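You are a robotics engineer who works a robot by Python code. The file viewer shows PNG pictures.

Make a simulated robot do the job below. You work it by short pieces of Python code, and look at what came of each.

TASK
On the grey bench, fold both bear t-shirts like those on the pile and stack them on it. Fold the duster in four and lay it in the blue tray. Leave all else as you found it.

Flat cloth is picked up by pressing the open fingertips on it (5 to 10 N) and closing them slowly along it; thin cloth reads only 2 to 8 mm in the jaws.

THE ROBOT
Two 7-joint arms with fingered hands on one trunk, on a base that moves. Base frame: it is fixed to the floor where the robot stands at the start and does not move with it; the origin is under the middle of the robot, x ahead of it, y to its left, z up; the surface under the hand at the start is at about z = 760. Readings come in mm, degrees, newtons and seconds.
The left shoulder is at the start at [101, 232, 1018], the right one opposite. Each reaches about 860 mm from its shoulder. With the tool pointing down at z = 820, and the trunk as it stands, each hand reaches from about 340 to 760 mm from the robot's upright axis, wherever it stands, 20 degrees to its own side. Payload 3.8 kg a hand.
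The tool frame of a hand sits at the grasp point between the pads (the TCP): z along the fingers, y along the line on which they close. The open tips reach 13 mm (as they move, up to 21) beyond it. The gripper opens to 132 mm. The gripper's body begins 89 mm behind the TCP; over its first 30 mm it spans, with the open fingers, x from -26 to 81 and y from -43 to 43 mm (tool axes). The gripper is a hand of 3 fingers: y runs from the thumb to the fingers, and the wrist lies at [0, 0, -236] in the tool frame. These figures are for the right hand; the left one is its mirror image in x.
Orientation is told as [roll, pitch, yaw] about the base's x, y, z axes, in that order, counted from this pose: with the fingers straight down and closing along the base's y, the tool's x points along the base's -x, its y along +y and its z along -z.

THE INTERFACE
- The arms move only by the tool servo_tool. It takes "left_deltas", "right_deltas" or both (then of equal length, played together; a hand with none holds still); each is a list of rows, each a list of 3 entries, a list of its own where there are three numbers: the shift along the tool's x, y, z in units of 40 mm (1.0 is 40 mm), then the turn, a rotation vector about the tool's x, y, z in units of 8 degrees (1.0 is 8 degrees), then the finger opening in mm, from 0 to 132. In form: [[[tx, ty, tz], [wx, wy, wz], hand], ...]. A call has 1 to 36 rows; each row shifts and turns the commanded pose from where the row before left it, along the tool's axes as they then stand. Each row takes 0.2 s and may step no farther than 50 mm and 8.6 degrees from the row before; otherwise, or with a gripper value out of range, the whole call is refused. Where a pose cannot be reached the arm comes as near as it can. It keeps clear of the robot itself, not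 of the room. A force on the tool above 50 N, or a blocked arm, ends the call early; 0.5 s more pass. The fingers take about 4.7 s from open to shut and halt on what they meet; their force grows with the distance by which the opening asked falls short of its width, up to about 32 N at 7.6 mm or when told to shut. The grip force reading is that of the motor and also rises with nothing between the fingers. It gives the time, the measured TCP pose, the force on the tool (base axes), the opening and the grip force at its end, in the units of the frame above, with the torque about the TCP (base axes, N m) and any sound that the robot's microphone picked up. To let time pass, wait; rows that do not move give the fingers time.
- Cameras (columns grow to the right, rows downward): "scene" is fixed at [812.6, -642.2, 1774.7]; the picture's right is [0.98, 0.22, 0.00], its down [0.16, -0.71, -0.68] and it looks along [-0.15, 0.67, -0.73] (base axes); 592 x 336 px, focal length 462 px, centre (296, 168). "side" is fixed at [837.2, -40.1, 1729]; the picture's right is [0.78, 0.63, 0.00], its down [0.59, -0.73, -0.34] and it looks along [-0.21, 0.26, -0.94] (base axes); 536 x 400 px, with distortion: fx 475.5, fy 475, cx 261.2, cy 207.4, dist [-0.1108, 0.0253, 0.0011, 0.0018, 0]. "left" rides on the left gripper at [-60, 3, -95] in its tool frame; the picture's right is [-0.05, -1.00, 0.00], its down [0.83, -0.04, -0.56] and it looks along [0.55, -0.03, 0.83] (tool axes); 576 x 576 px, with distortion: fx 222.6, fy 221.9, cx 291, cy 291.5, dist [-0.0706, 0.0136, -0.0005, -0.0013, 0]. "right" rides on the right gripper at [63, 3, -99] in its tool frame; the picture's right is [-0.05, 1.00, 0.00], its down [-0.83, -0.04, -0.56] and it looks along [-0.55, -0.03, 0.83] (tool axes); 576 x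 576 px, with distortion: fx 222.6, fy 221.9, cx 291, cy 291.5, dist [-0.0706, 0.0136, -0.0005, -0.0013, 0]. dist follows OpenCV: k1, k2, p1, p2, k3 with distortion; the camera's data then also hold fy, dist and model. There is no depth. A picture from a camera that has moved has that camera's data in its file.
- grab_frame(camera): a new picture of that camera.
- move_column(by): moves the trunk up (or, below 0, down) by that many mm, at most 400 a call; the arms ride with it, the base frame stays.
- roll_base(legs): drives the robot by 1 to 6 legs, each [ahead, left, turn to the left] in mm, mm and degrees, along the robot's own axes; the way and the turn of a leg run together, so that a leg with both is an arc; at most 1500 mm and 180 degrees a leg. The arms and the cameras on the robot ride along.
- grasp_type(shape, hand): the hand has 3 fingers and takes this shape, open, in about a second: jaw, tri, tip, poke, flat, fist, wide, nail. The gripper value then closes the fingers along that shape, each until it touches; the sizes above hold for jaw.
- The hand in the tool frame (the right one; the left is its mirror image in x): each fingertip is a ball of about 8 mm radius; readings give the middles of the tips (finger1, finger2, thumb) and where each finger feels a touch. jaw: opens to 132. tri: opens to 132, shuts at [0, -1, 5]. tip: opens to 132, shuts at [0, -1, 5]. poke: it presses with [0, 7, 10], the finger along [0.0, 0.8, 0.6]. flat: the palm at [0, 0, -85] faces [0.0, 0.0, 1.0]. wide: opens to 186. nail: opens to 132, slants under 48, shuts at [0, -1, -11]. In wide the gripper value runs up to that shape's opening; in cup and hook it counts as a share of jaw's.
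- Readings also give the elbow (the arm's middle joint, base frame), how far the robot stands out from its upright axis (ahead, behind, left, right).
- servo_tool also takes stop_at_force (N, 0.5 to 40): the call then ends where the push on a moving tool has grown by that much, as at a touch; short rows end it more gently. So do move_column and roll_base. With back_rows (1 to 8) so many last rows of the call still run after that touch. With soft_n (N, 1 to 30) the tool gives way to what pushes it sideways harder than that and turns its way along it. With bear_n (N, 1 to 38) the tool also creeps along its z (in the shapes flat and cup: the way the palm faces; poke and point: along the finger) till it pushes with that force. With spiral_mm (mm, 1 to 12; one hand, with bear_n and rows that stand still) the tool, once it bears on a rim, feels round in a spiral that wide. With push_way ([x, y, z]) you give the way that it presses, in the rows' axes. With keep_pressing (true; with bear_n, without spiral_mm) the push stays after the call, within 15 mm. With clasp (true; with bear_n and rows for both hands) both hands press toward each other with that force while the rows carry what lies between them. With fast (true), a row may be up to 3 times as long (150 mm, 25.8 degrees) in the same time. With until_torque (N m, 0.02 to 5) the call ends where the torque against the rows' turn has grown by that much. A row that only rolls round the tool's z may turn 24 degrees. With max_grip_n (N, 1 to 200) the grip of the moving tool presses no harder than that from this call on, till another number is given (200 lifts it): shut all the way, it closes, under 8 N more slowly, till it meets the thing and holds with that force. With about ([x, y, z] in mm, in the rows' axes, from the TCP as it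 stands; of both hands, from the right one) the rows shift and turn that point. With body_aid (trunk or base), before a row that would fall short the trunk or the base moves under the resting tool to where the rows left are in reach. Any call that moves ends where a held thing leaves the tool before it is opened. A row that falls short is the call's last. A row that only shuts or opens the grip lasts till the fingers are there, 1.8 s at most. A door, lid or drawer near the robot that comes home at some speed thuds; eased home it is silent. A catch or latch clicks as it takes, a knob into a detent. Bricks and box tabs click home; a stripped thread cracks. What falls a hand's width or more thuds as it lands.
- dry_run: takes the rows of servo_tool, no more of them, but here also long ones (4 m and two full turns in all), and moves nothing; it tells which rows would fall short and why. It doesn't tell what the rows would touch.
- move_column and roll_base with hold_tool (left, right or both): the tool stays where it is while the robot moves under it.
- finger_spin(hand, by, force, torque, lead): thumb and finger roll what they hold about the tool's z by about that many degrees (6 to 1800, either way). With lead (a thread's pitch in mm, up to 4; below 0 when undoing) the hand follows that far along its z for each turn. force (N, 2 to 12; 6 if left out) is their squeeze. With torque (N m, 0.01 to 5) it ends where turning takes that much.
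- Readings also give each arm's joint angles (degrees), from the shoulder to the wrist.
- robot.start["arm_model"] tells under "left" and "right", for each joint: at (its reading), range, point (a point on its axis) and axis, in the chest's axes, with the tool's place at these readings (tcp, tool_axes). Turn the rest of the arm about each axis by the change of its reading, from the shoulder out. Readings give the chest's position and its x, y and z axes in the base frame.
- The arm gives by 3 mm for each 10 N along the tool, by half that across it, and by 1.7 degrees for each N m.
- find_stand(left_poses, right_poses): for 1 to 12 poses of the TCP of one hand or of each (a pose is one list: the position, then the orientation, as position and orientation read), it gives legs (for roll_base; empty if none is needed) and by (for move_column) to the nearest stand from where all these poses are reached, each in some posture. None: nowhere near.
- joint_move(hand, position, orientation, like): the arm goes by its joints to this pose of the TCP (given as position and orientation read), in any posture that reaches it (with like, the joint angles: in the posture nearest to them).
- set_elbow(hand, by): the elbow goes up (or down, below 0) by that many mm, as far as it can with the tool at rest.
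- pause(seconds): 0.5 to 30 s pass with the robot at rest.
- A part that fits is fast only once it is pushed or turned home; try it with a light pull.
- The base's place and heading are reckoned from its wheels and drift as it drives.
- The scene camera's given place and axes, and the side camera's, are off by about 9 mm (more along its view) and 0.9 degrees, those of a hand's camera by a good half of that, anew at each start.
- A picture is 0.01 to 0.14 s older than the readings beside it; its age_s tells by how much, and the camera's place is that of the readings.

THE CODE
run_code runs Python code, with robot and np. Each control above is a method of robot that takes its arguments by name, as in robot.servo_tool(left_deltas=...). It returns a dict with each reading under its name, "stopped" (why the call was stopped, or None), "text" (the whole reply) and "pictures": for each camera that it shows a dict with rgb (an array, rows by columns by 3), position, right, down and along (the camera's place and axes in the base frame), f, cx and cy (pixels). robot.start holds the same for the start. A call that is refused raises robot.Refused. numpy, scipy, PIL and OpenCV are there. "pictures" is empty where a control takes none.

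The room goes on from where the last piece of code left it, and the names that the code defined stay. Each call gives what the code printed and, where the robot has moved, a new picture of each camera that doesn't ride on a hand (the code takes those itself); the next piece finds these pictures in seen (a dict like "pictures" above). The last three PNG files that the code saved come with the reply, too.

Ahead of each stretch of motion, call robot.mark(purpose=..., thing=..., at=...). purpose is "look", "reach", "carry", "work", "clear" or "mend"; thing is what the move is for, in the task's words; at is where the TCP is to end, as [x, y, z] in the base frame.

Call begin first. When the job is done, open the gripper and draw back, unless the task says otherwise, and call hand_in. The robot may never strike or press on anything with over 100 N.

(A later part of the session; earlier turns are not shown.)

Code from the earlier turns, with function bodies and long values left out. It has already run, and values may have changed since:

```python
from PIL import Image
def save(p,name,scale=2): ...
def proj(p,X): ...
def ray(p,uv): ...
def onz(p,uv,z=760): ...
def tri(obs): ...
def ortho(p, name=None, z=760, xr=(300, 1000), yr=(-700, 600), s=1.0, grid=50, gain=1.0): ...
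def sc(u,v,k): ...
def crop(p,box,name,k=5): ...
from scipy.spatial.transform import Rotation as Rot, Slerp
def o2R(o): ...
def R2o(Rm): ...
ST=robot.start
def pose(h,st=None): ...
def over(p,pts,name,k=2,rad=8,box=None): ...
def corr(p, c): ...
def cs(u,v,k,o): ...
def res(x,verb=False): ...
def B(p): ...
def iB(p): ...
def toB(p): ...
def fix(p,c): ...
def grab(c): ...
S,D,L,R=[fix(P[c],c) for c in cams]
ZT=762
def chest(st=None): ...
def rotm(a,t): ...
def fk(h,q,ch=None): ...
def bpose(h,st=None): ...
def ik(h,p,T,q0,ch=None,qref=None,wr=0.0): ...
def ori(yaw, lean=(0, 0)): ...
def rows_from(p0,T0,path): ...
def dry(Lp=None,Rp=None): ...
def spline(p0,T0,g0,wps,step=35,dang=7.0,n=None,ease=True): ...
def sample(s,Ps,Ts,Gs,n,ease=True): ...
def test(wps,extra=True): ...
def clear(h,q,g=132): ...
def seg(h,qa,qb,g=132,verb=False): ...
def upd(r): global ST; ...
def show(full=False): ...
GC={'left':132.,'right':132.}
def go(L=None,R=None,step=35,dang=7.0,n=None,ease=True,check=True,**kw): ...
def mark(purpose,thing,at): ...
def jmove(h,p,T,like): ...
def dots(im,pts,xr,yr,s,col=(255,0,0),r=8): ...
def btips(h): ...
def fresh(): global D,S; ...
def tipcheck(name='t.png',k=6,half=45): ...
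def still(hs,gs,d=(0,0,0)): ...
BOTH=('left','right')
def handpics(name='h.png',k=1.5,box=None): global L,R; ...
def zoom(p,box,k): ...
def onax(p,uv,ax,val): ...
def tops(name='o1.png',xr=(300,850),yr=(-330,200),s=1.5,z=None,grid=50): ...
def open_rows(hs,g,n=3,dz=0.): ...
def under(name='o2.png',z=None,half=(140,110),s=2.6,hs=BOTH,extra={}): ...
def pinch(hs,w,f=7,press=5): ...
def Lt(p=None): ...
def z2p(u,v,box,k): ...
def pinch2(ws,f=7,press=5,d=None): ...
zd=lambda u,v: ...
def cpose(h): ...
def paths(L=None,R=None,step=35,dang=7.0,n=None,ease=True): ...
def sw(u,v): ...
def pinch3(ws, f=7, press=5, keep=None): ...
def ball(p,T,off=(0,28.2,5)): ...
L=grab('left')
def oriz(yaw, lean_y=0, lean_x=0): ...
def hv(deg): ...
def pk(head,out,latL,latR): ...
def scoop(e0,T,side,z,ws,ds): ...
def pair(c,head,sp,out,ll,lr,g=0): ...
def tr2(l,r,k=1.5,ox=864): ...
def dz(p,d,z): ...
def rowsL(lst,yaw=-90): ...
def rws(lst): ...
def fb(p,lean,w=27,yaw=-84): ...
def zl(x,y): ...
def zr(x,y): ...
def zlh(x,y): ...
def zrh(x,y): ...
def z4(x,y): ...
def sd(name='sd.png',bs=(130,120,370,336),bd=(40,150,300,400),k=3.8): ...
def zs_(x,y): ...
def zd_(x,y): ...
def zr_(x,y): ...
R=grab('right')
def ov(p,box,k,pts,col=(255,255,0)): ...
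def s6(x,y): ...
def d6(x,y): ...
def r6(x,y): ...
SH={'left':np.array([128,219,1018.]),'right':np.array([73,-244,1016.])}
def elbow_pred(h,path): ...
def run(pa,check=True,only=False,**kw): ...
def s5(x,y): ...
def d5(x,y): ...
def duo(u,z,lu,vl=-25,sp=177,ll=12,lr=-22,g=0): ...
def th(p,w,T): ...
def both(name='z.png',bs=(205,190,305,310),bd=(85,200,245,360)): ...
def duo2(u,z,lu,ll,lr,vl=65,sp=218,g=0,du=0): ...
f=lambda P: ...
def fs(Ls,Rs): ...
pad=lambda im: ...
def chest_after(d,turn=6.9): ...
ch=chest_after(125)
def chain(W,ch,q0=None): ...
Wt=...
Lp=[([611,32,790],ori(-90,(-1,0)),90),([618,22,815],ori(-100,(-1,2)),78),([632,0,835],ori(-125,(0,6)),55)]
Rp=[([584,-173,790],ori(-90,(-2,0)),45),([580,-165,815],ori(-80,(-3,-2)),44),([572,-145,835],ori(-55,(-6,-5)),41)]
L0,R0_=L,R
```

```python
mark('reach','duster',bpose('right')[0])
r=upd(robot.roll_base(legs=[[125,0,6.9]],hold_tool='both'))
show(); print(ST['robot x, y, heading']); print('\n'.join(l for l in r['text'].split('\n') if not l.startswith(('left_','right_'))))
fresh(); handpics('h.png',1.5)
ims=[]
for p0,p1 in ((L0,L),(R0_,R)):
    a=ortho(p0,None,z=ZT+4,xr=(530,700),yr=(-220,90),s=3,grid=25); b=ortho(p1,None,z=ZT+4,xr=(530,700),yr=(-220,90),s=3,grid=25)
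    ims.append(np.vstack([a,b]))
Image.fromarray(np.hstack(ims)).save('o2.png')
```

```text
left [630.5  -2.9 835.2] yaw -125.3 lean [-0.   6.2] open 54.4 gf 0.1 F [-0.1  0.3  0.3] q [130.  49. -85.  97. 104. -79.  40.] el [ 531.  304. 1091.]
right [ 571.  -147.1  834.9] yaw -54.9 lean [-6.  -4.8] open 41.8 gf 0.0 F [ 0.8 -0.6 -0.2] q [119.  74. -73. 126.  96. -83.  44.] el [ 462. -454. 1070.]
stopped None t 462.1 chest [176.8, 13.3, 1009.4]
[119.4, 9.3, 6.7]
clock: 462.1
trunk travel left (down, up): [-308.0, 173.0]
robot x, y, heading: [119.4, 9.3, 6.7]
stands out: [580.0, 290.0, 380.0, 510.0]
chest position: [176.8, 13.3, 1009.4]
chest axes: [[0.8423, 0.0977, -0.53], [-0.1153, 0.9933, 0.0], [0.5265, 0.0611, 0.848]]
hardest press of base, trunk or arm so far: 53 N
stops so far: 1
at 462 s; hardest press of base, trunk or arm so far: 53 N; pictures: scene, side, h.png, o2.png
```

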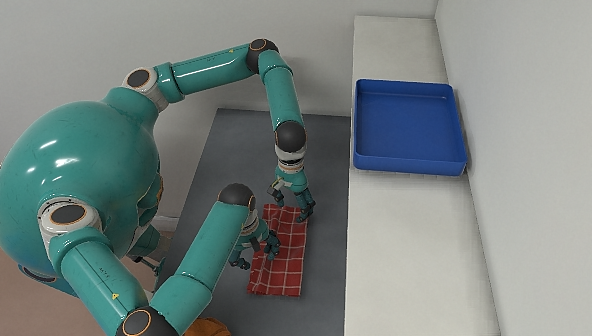

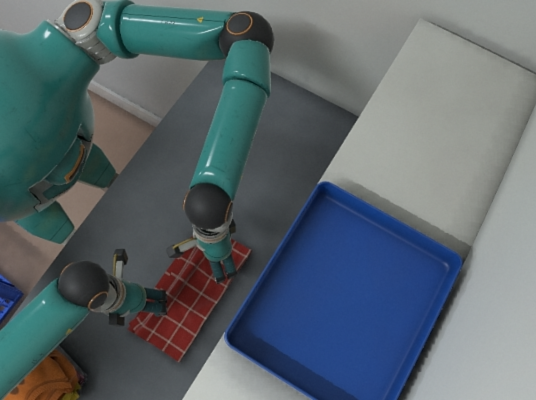

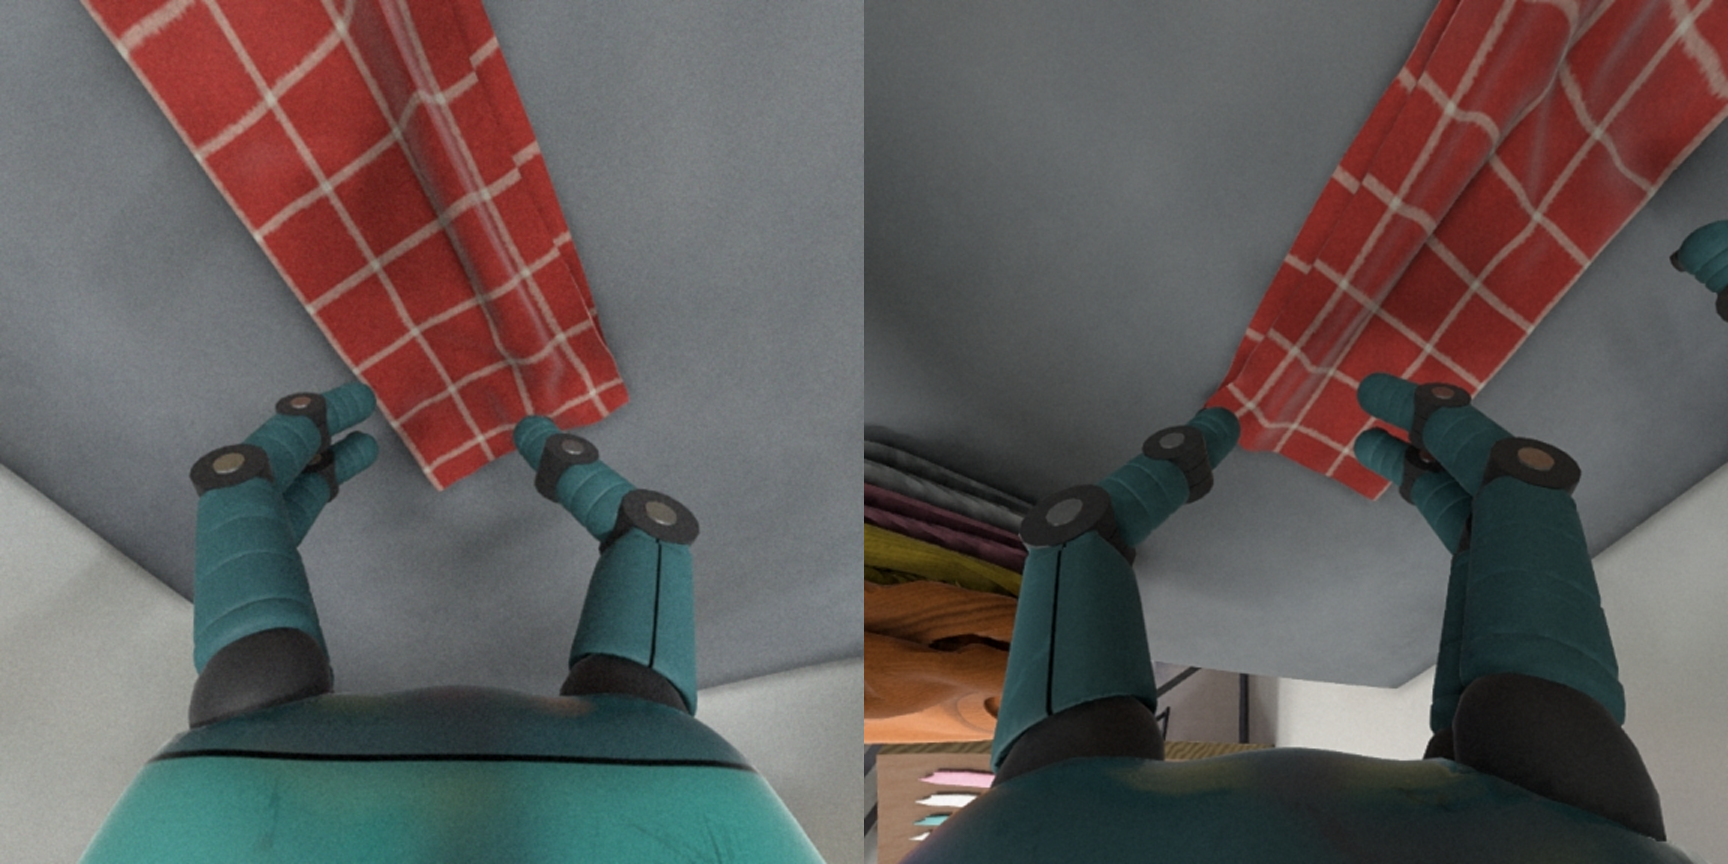

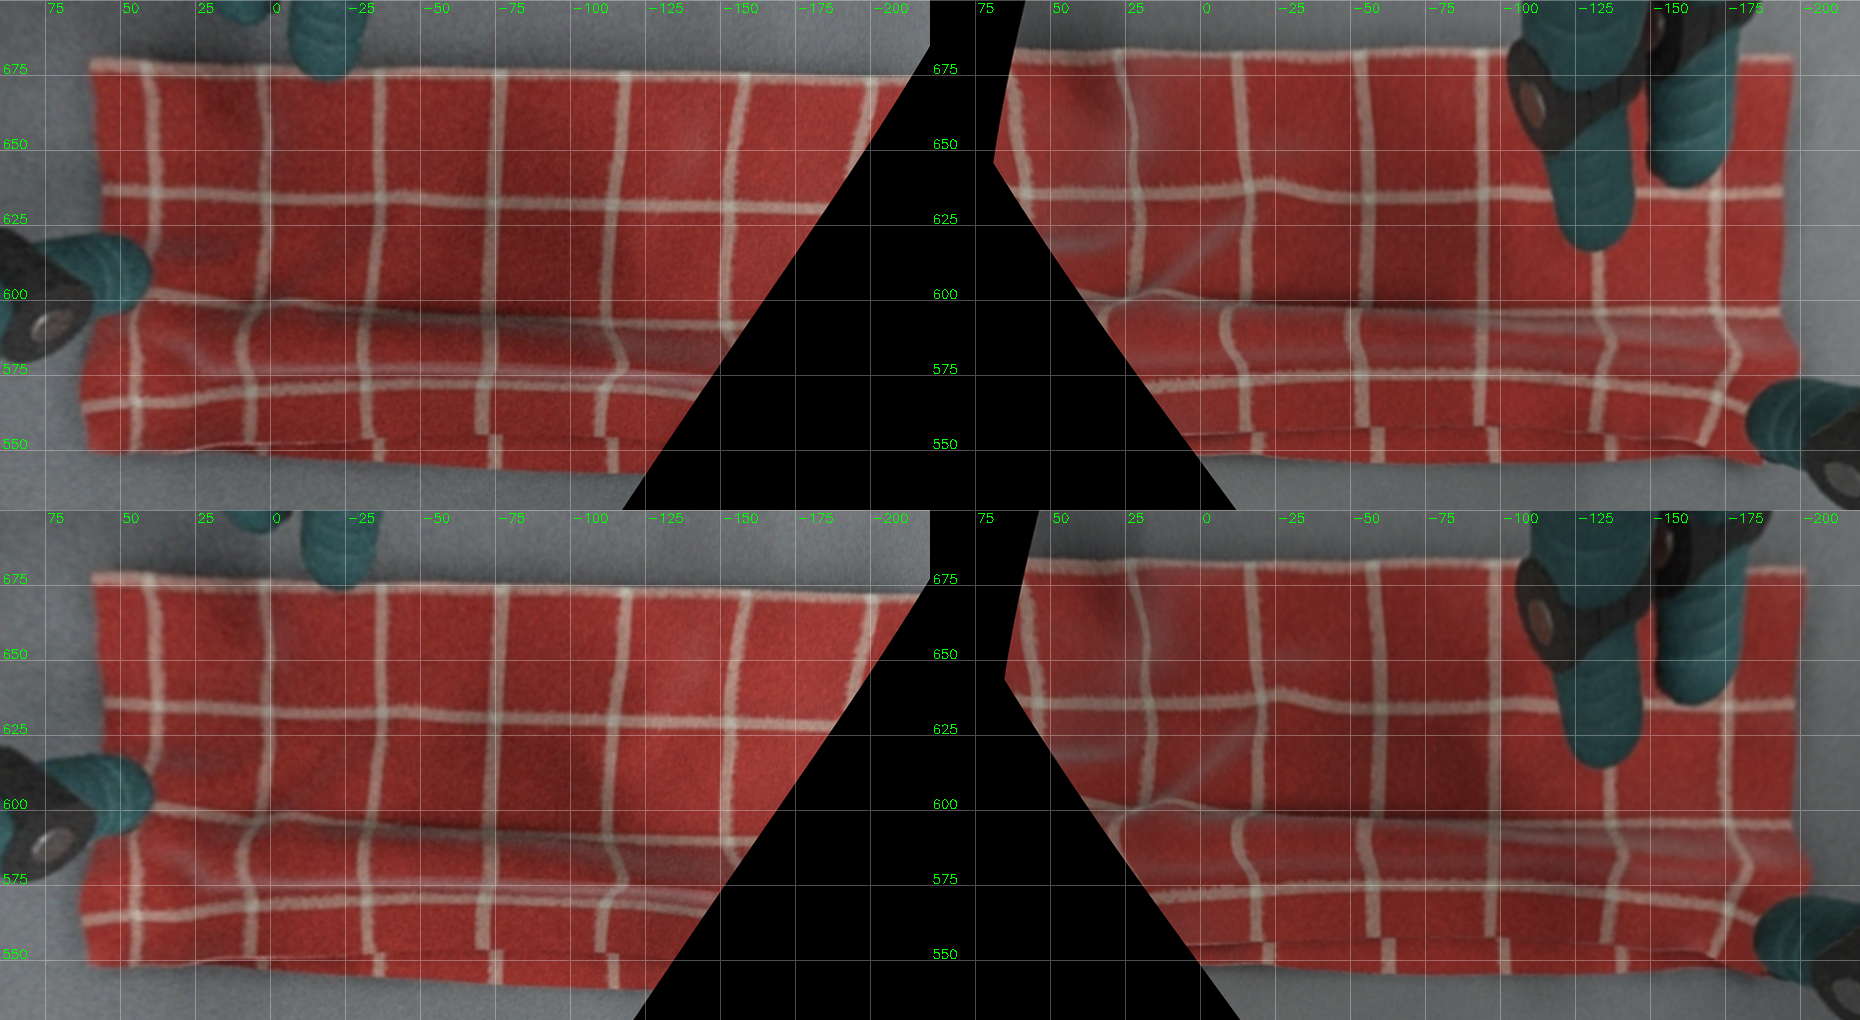

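```python
c_,C_=chest()
for h,sg in (('left',1),('right',-1)):
    print(h,SH[h],fk(h,ST[h+'_joint angles'])[2][1].round(0))
    SH[h]=fk(h,ST[h+'_joint angles'])[2][1].copy()
TLc=ori(-180,(10,0)); TRc=ori(0,(-11,0))
Lp=[([655,-45,822],ori(-158,(7,3)),44),([658,-74,803],ori(-178,(10,0)),40),([657,-76,790],TLc,40)]
Rp=[([566,-100,824],ori(-24,(-10,-2)),40),([573,-64,803],ori(-2,(-11,0)),40),([574,-62,790],TRc,40)]
go(L=Lp,R=Rp,step=22,only=True)
mark('reach','duster',Rp[-1][0])
r=go(L=Lp,R=Rp,step=22)
show(); print(btips('left').round(1),btips('right').round(1)); handpics('h.png',1.5); under('o2.png',z=ZT+4,half=(90,150),s=3)
```

```text
left [ 128.  219. 1018.] [ 225.  225. 1018.]
right [  73. -244. 1016.] [ 223. -242. 1014.]
dry ok 11 rows
left [657.3 -75.9 790. ] yaw -179.7 lean [10.1 -0.1] open 38.8 gf 0.1 F [-0.   0.6  0.4] q [126.  25. -82.  63. 106. -91. -25.] el [ 545.  180. 1038.]
right [574.  -61.8 790. ] yaw 0.2 lean [-11.   -0.1] open 40.1 gf 0.1 F [ 1.  -0.9 -0.1] q [120.  53. -79. 122.  83. -86.   5.] el [ 523. -361. 1047.]
stopped None t 464.8 chest [177.2, 13.4, 1009.2]
[[ 644.6 -104.1  787. ]
 [ 668.  -104.   782.7]
 [ 656.2  -46.7  784.2]] [[563.2 -33.8 782.7]
 [586.3 -33.6 787.1]
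 [575.2 -91.2 785.5]]
at 465 s; hardest press of base, trunk or arm so far: 53 N; pictures: scene, side, h.png, o2.png
```

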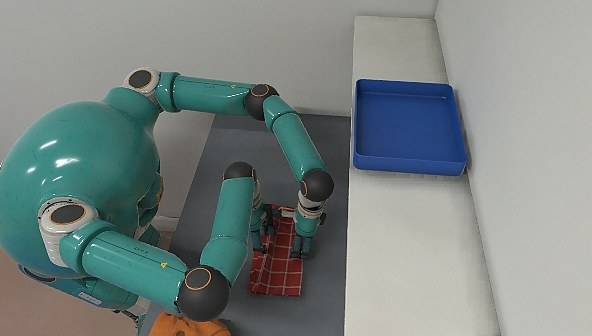

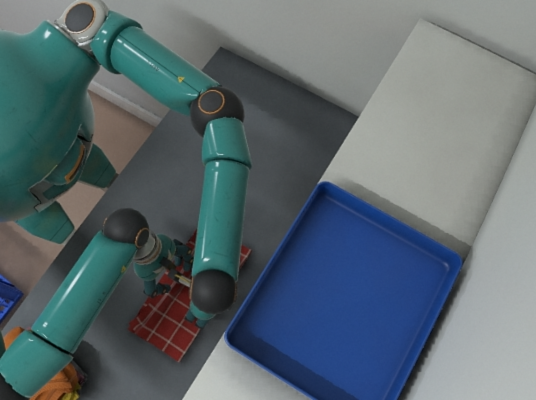

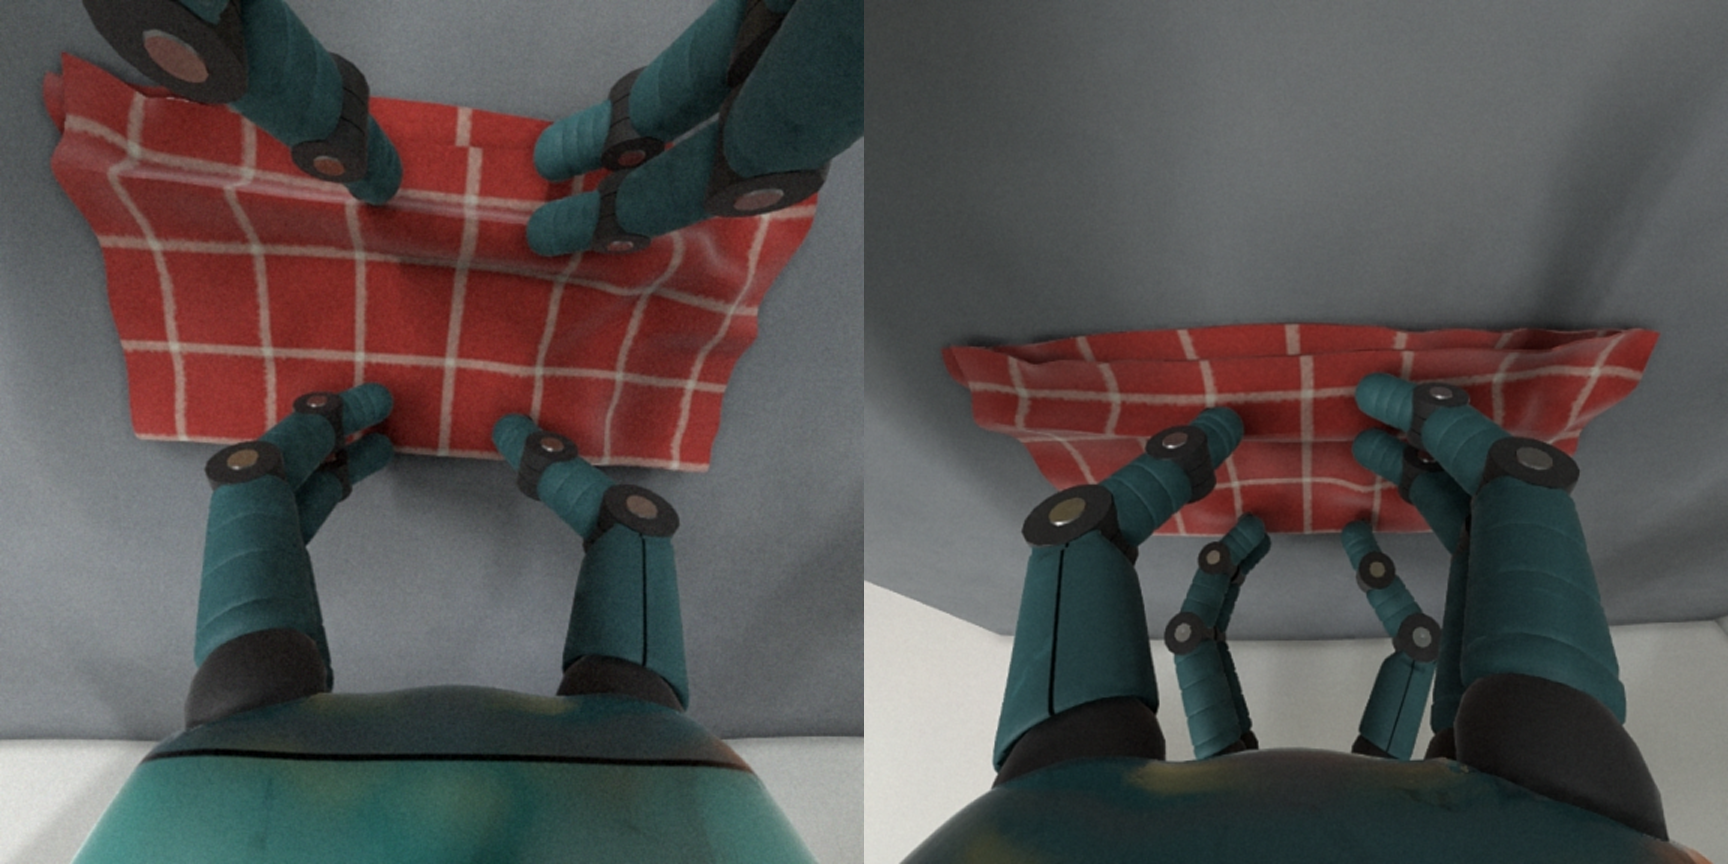

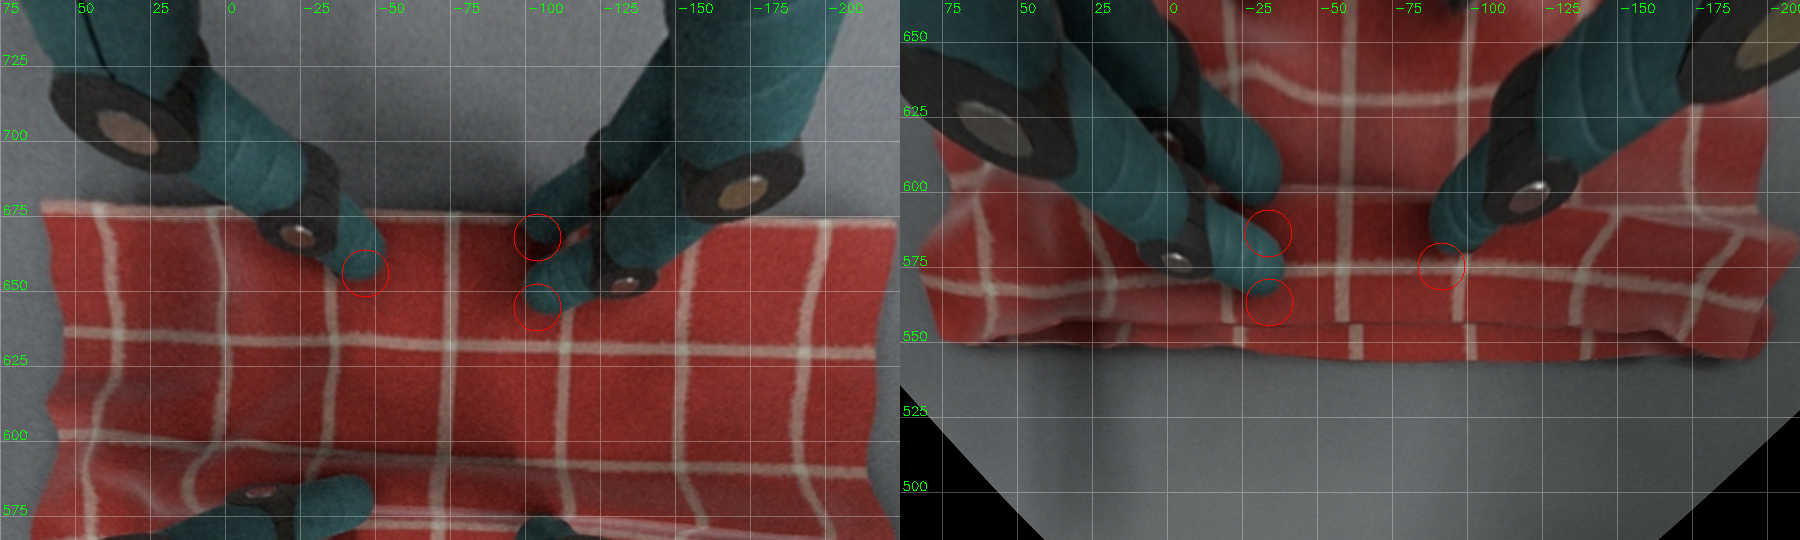

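```python
TLc=ori(-180,(9,2.2)); TRc=ori(0,(-10,-3.5))
mark('reach','duster',[574,-63,776])
r=go(L=[([657,-78,780],TLc,40)],R=[([574,-63,780],TRc,40)],n=3)
r=pinch3({'left':40,'right':40},f=8,press=4)
show(); print(btips('left').round(1),btips('right').round(1)); handpics('h.png',1.5)
```

```text
left [655.1 -80.8 775.4] yaw 179.6 lean [8.8 2.7] open 11.0 gf 32.1 F [-1.1 -2.9  8.5] q [124.  26. -82.  66. 104. -87. -24.] el [ 548.  192. 1028.]
right [576.7 -61.7 775.1] yaw 0.1 lean [-10.4  -3.6] open 4.6 gf 31.9 F [2.9 1.1 9.1] q [117.  55. -78. 122.  81. -82.   4.] el [ 519. -374. 1033.]
stopped None t 471.7 chest [176.5, 13.2, 1009.3]
[[642.9 -87.7 775.8]
 [666.9 -88.8 771.5]
 [655.2 -75.1 776.4]] [[564.9 -58.8 771.2]
 [588.4 -59.8 777. ]
 [576.5 -60.3 777.3]]
at 472 s; hardest press of base, trunk or arm so far: 53 N; pictures: scene, side, h.png
```

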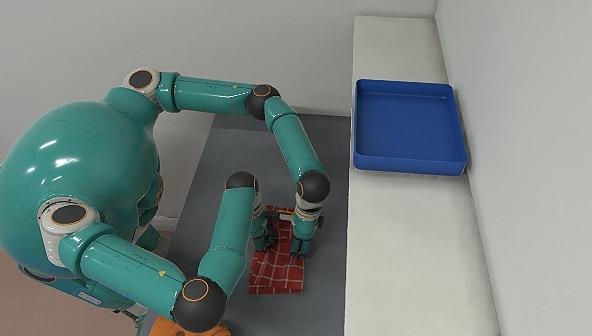

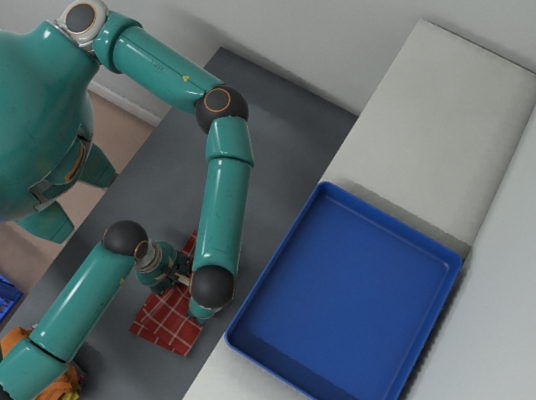

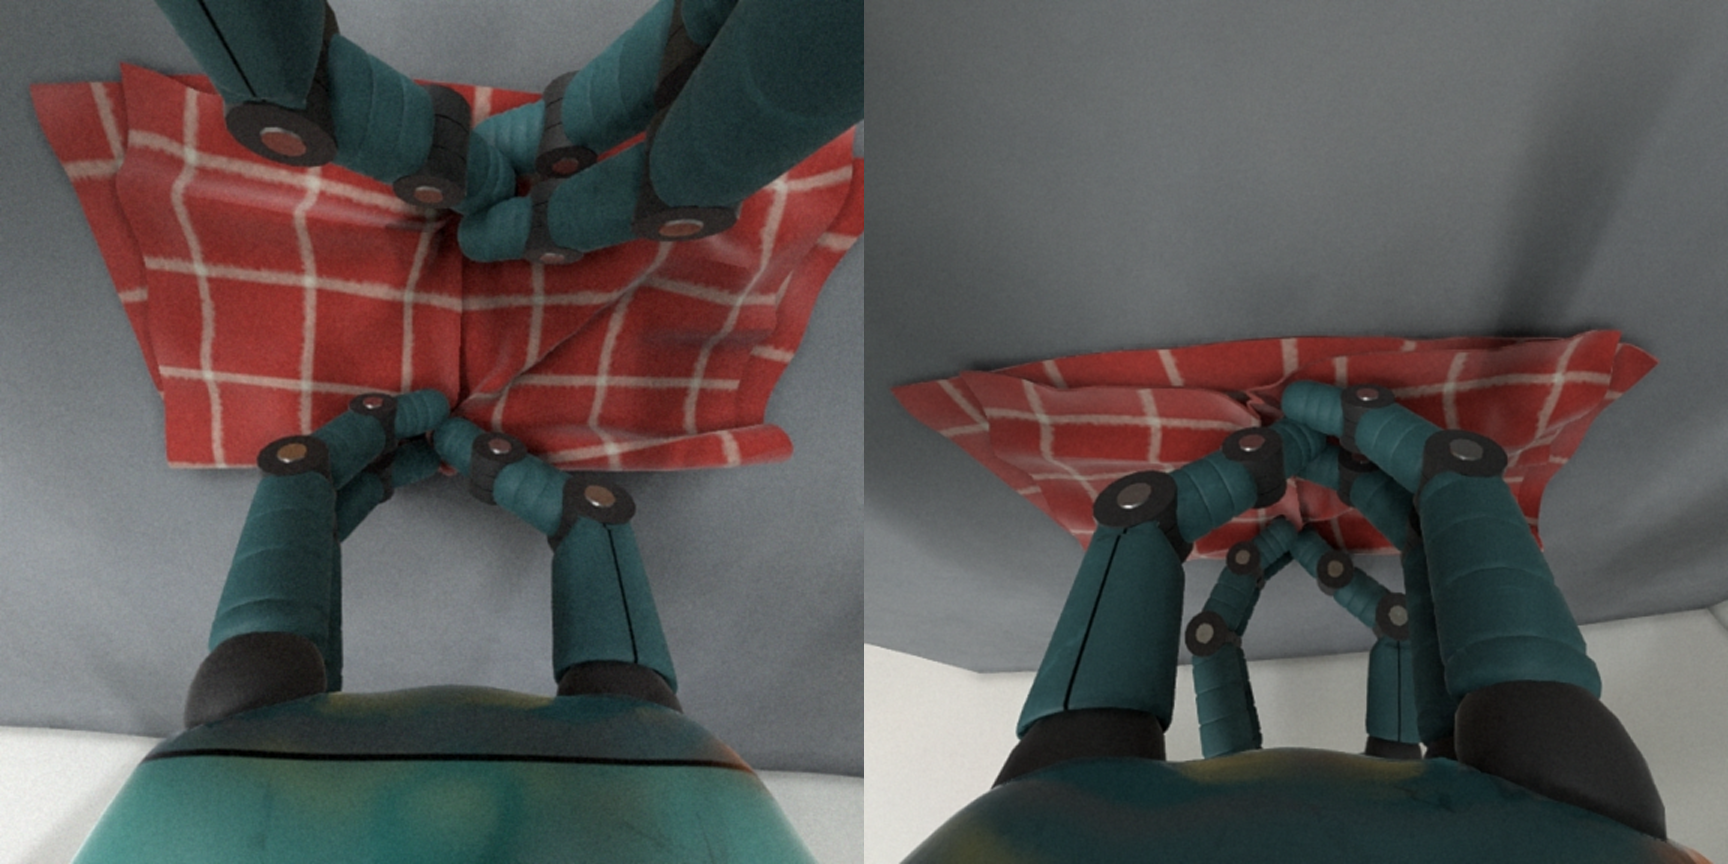

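```python
a1=np.clip(zoom(L,(220,40,400,340),3.6)*1.4,0,255).astype(np.uint8); a2=np.clip(zoom(R,(210,210,390,400),5.6)*1.6,0,255).astype(np.uint8)
H=max(a1.shape[0],a2.shape[0]); pad=lambda im:np.pad(im,((0,H-im.shape[0]),(0,0),(0,0)))
Image.fromarray(np.hstack([pad(a1),pad(a2)])).save('z.png')
ims=[ortho(p,None,z=ZT+3,xr=(520,700),yr=(-225,85),s=3,grid=25,gain=1.2) for p in (L,R)]
Image.fromarray(np.hstack(ims)).save('o2.png')
print(ST['left_touch'],ST['right_touch'])
```

```text
[None, None, [4.5, -24.9, 13.1]] [[16.2, 14.9, 9.7], None, None]
at 472 s; hardest press of base, trunk or arm so far: 53 N; pictures: z.png, o2.png
```

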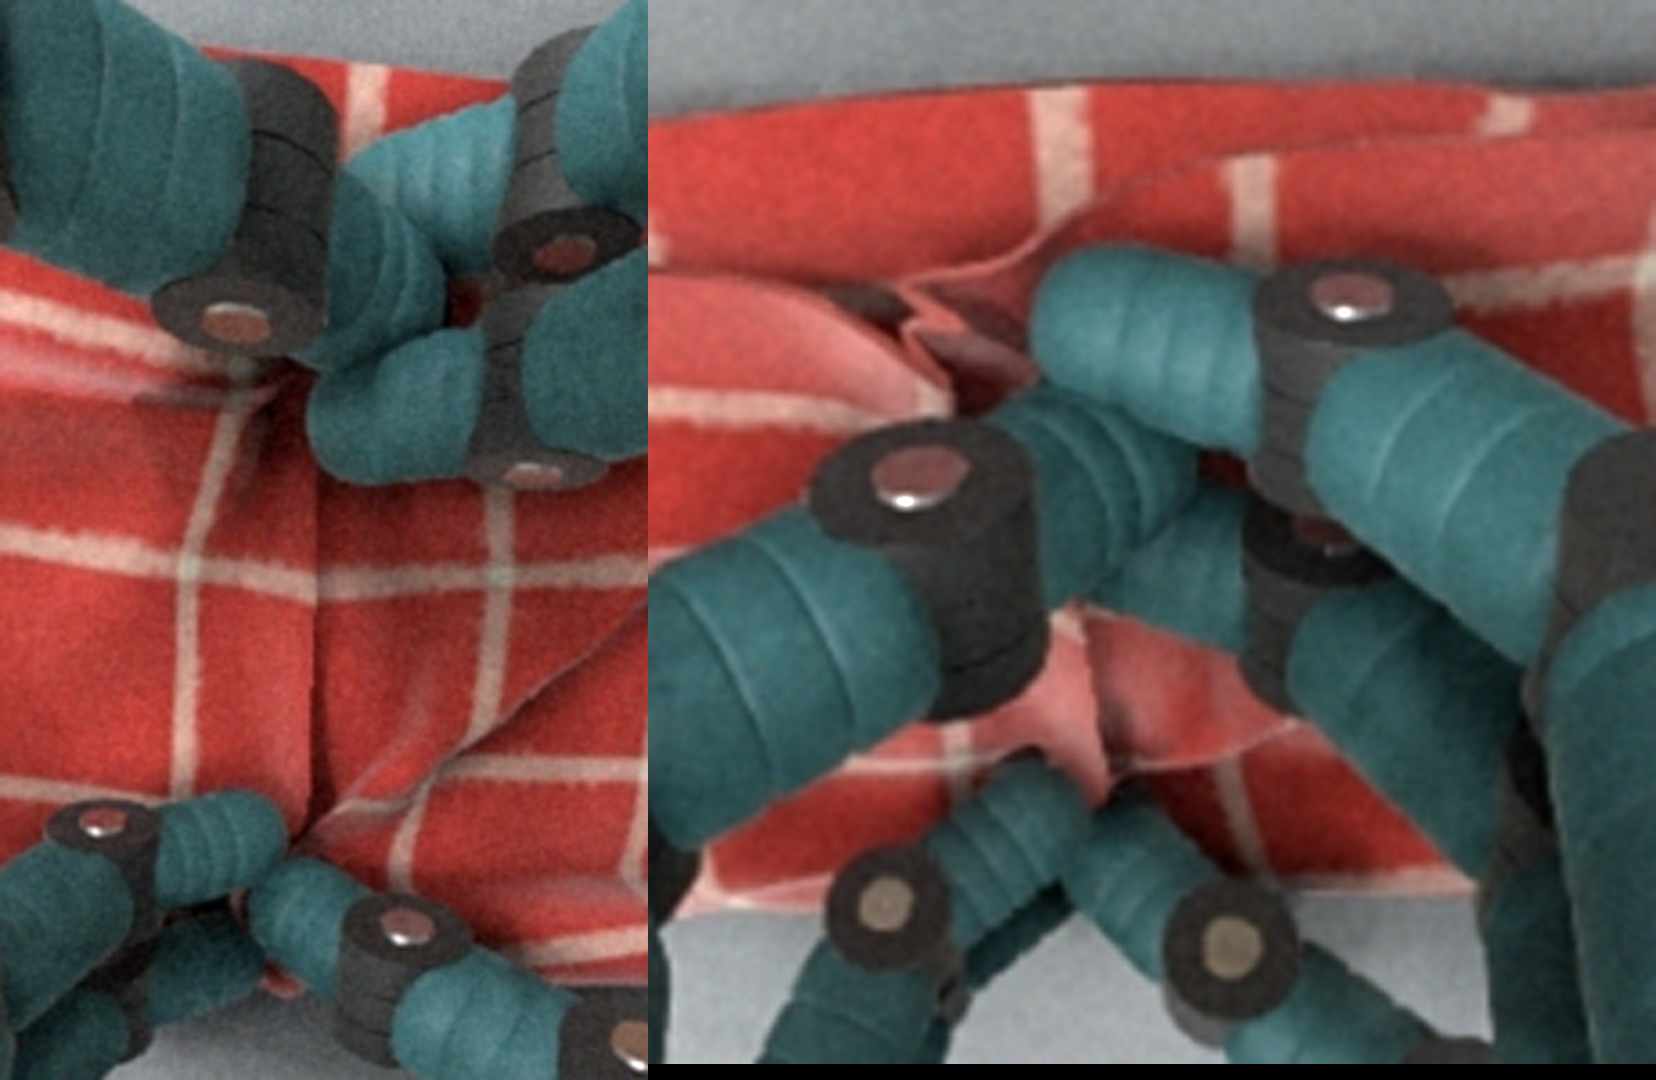

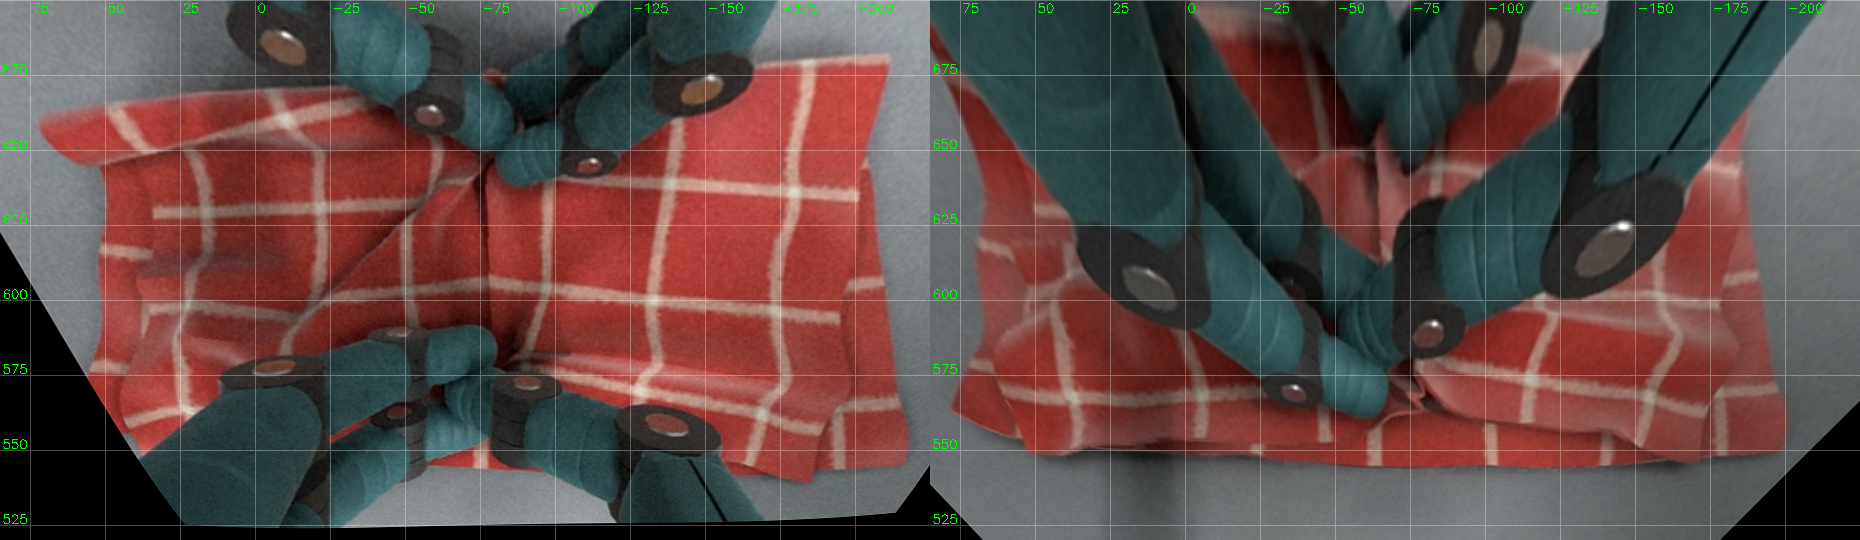

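```python
mark('mend','duster',[583,-62,776])
T=bpose('right')[1]; rows=[]
for i,w in enumerate([10,15,20,25,30,35,39,42,42]):
    d=np.array([1.0,0,0]) if i>=1 else np.zeros(3)
    rows.append([[float(a) for a in T.T@d/40],[0,0,0],float(w)])
r=upd(robot.servo_tool(right_deltas=rows,bear_n=5)); GC['right']=42
show(); print(btips('right').round(1)); handpics('h.png',1.5)
ims=[ortho(p,None,z=ZT+3,xr=(520,700),yr=(-225,85),s=3,grid=25,gain=1.2) for p in (L,R)]
Image.fromarray(np.hstack(ims)).save('o2.png')
```

```text
left [655.3 -80.8 775.6] yaw 179.6 lean [8.8 2.7] open 10.6 gf 31.7 F [-1.3 -3.   8.2] q [124.  26. -82.  66. 104. -87. -24.] el [ 548.  192. 1028.]
right [582.7 -63.2 773.8] yaw 0.1 lean [-10.1  -3.2] open 24.6 gf 16.5 F [ 1.1 -0.4  0.2] q [117.  55. -78. 121.  81. -82.   3.] el [ 519. -373. 1033.]
stopped None t 474.6 chest [176.9, 13.1, 1009.1]
[[570.7 -51.3 772.8]
 [593.6 -58.8 777.8]
 [581.5 -66.5 780.8]]
at 475 s; hardest press of base, trunk or arm so far: 53 N; pictures: scene, side, h.png, o2.png
```

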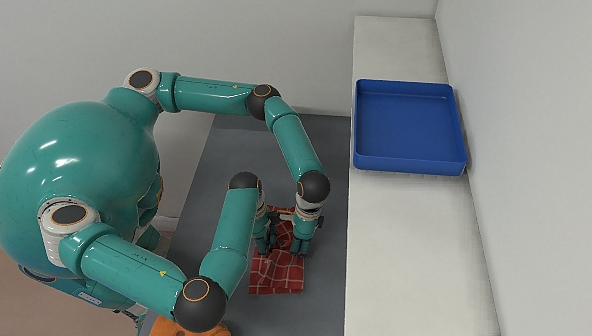

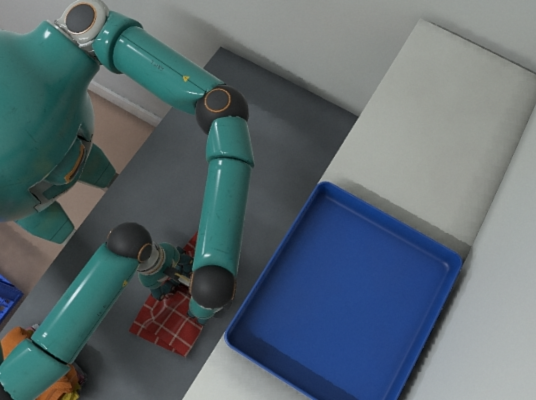

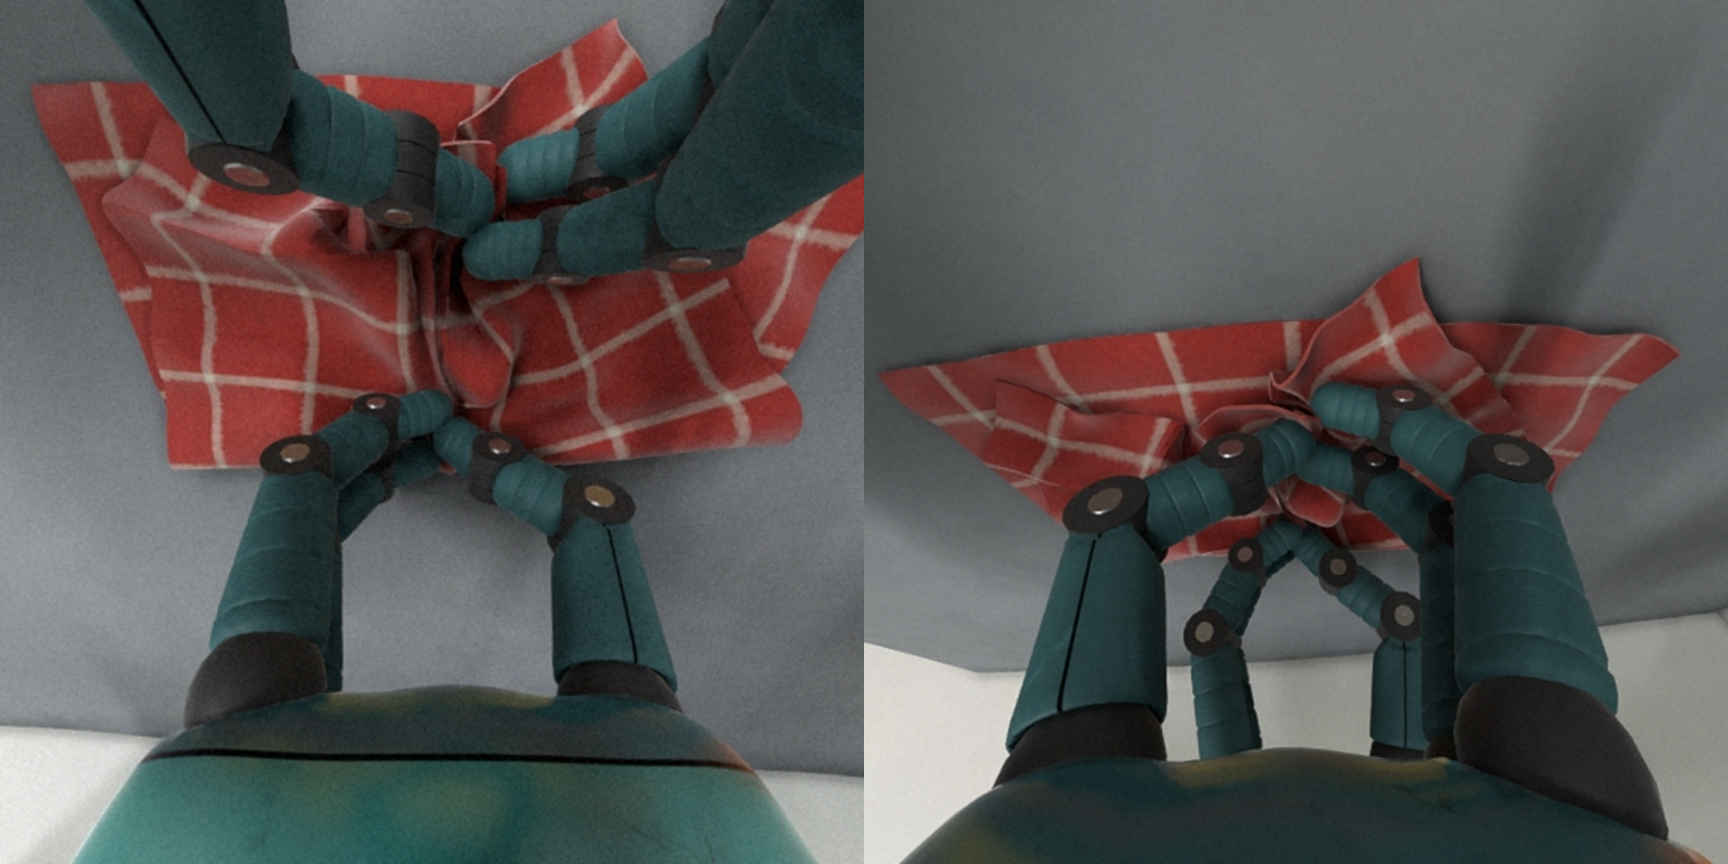

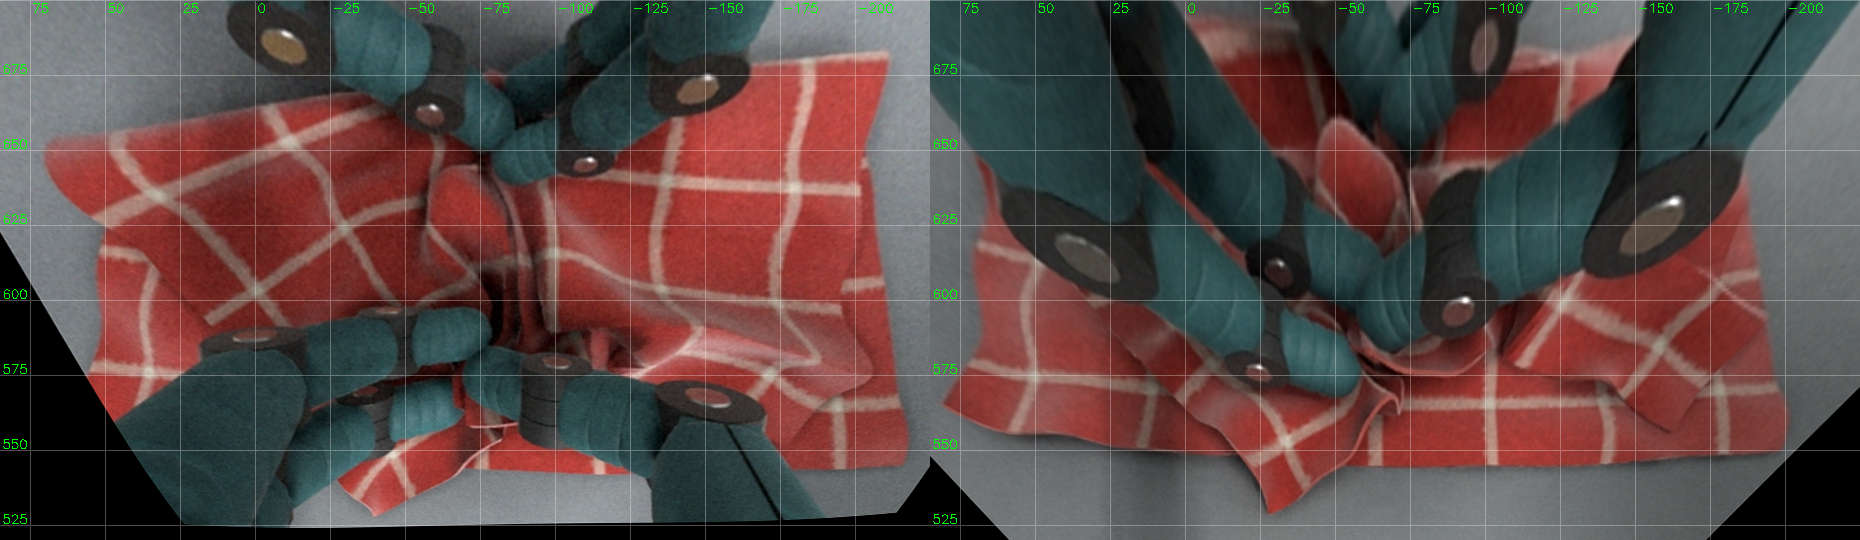

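```python
mark('mend','duster',[560,-62,825])
pl,Tl=bpose('left')
r=go(L=[(pl+[0,0,2.5],Tl,0),(pl+[0,0,3],Tl,0)],R=[([582,-63,790],ori(0,(-10,-3)),42),([560,-62,825],ori(0,(-12,-2)),42)],step=12)
show(); print(btips('right').round(1)); handpics('h.png',1.5); fresh()
ims=[ortho(p,None,z=ZT+3,xr=(500,700),yr=(-225,85),s=3,grid=25,gain=1.2) for p in (L,R)]
Image.fromarray(np.hstack(ims)).save('o2.png')
```

```text
left [655.1 -79.2 777.3] yaw 179.9 lean [9.  2.3] open 6.8 gf 32.5 F [-0.1  0.1  1.3] q [124.  26. -81.  66. 104. -88. -24.] el [ 548.  191. 1029.]
right [579.9 -62.2 800.1] yaw 0.1 lean [-10.3  -2.9] open 37.4 gf 0.0 F [ 1.3 -0.6  0. ] q [119.  56. -76. 121.  84. -84.   3.] el [ 519. -372. 1047.]
stopped stopped in row 4 (right hand): the held thing left the tool; the commanded pose is now the measured one t 475.6 chest [177.2, 13.4, 1009.2]
[[568.7 -36.  794.6]
 [592.9 -37.1 798. ]
 [580.8 -89.9 794.7]]
at 476 s; hardest press of base, trunk or arm so far: 53 N; pictures: scene, side, h.png, o2.png
```

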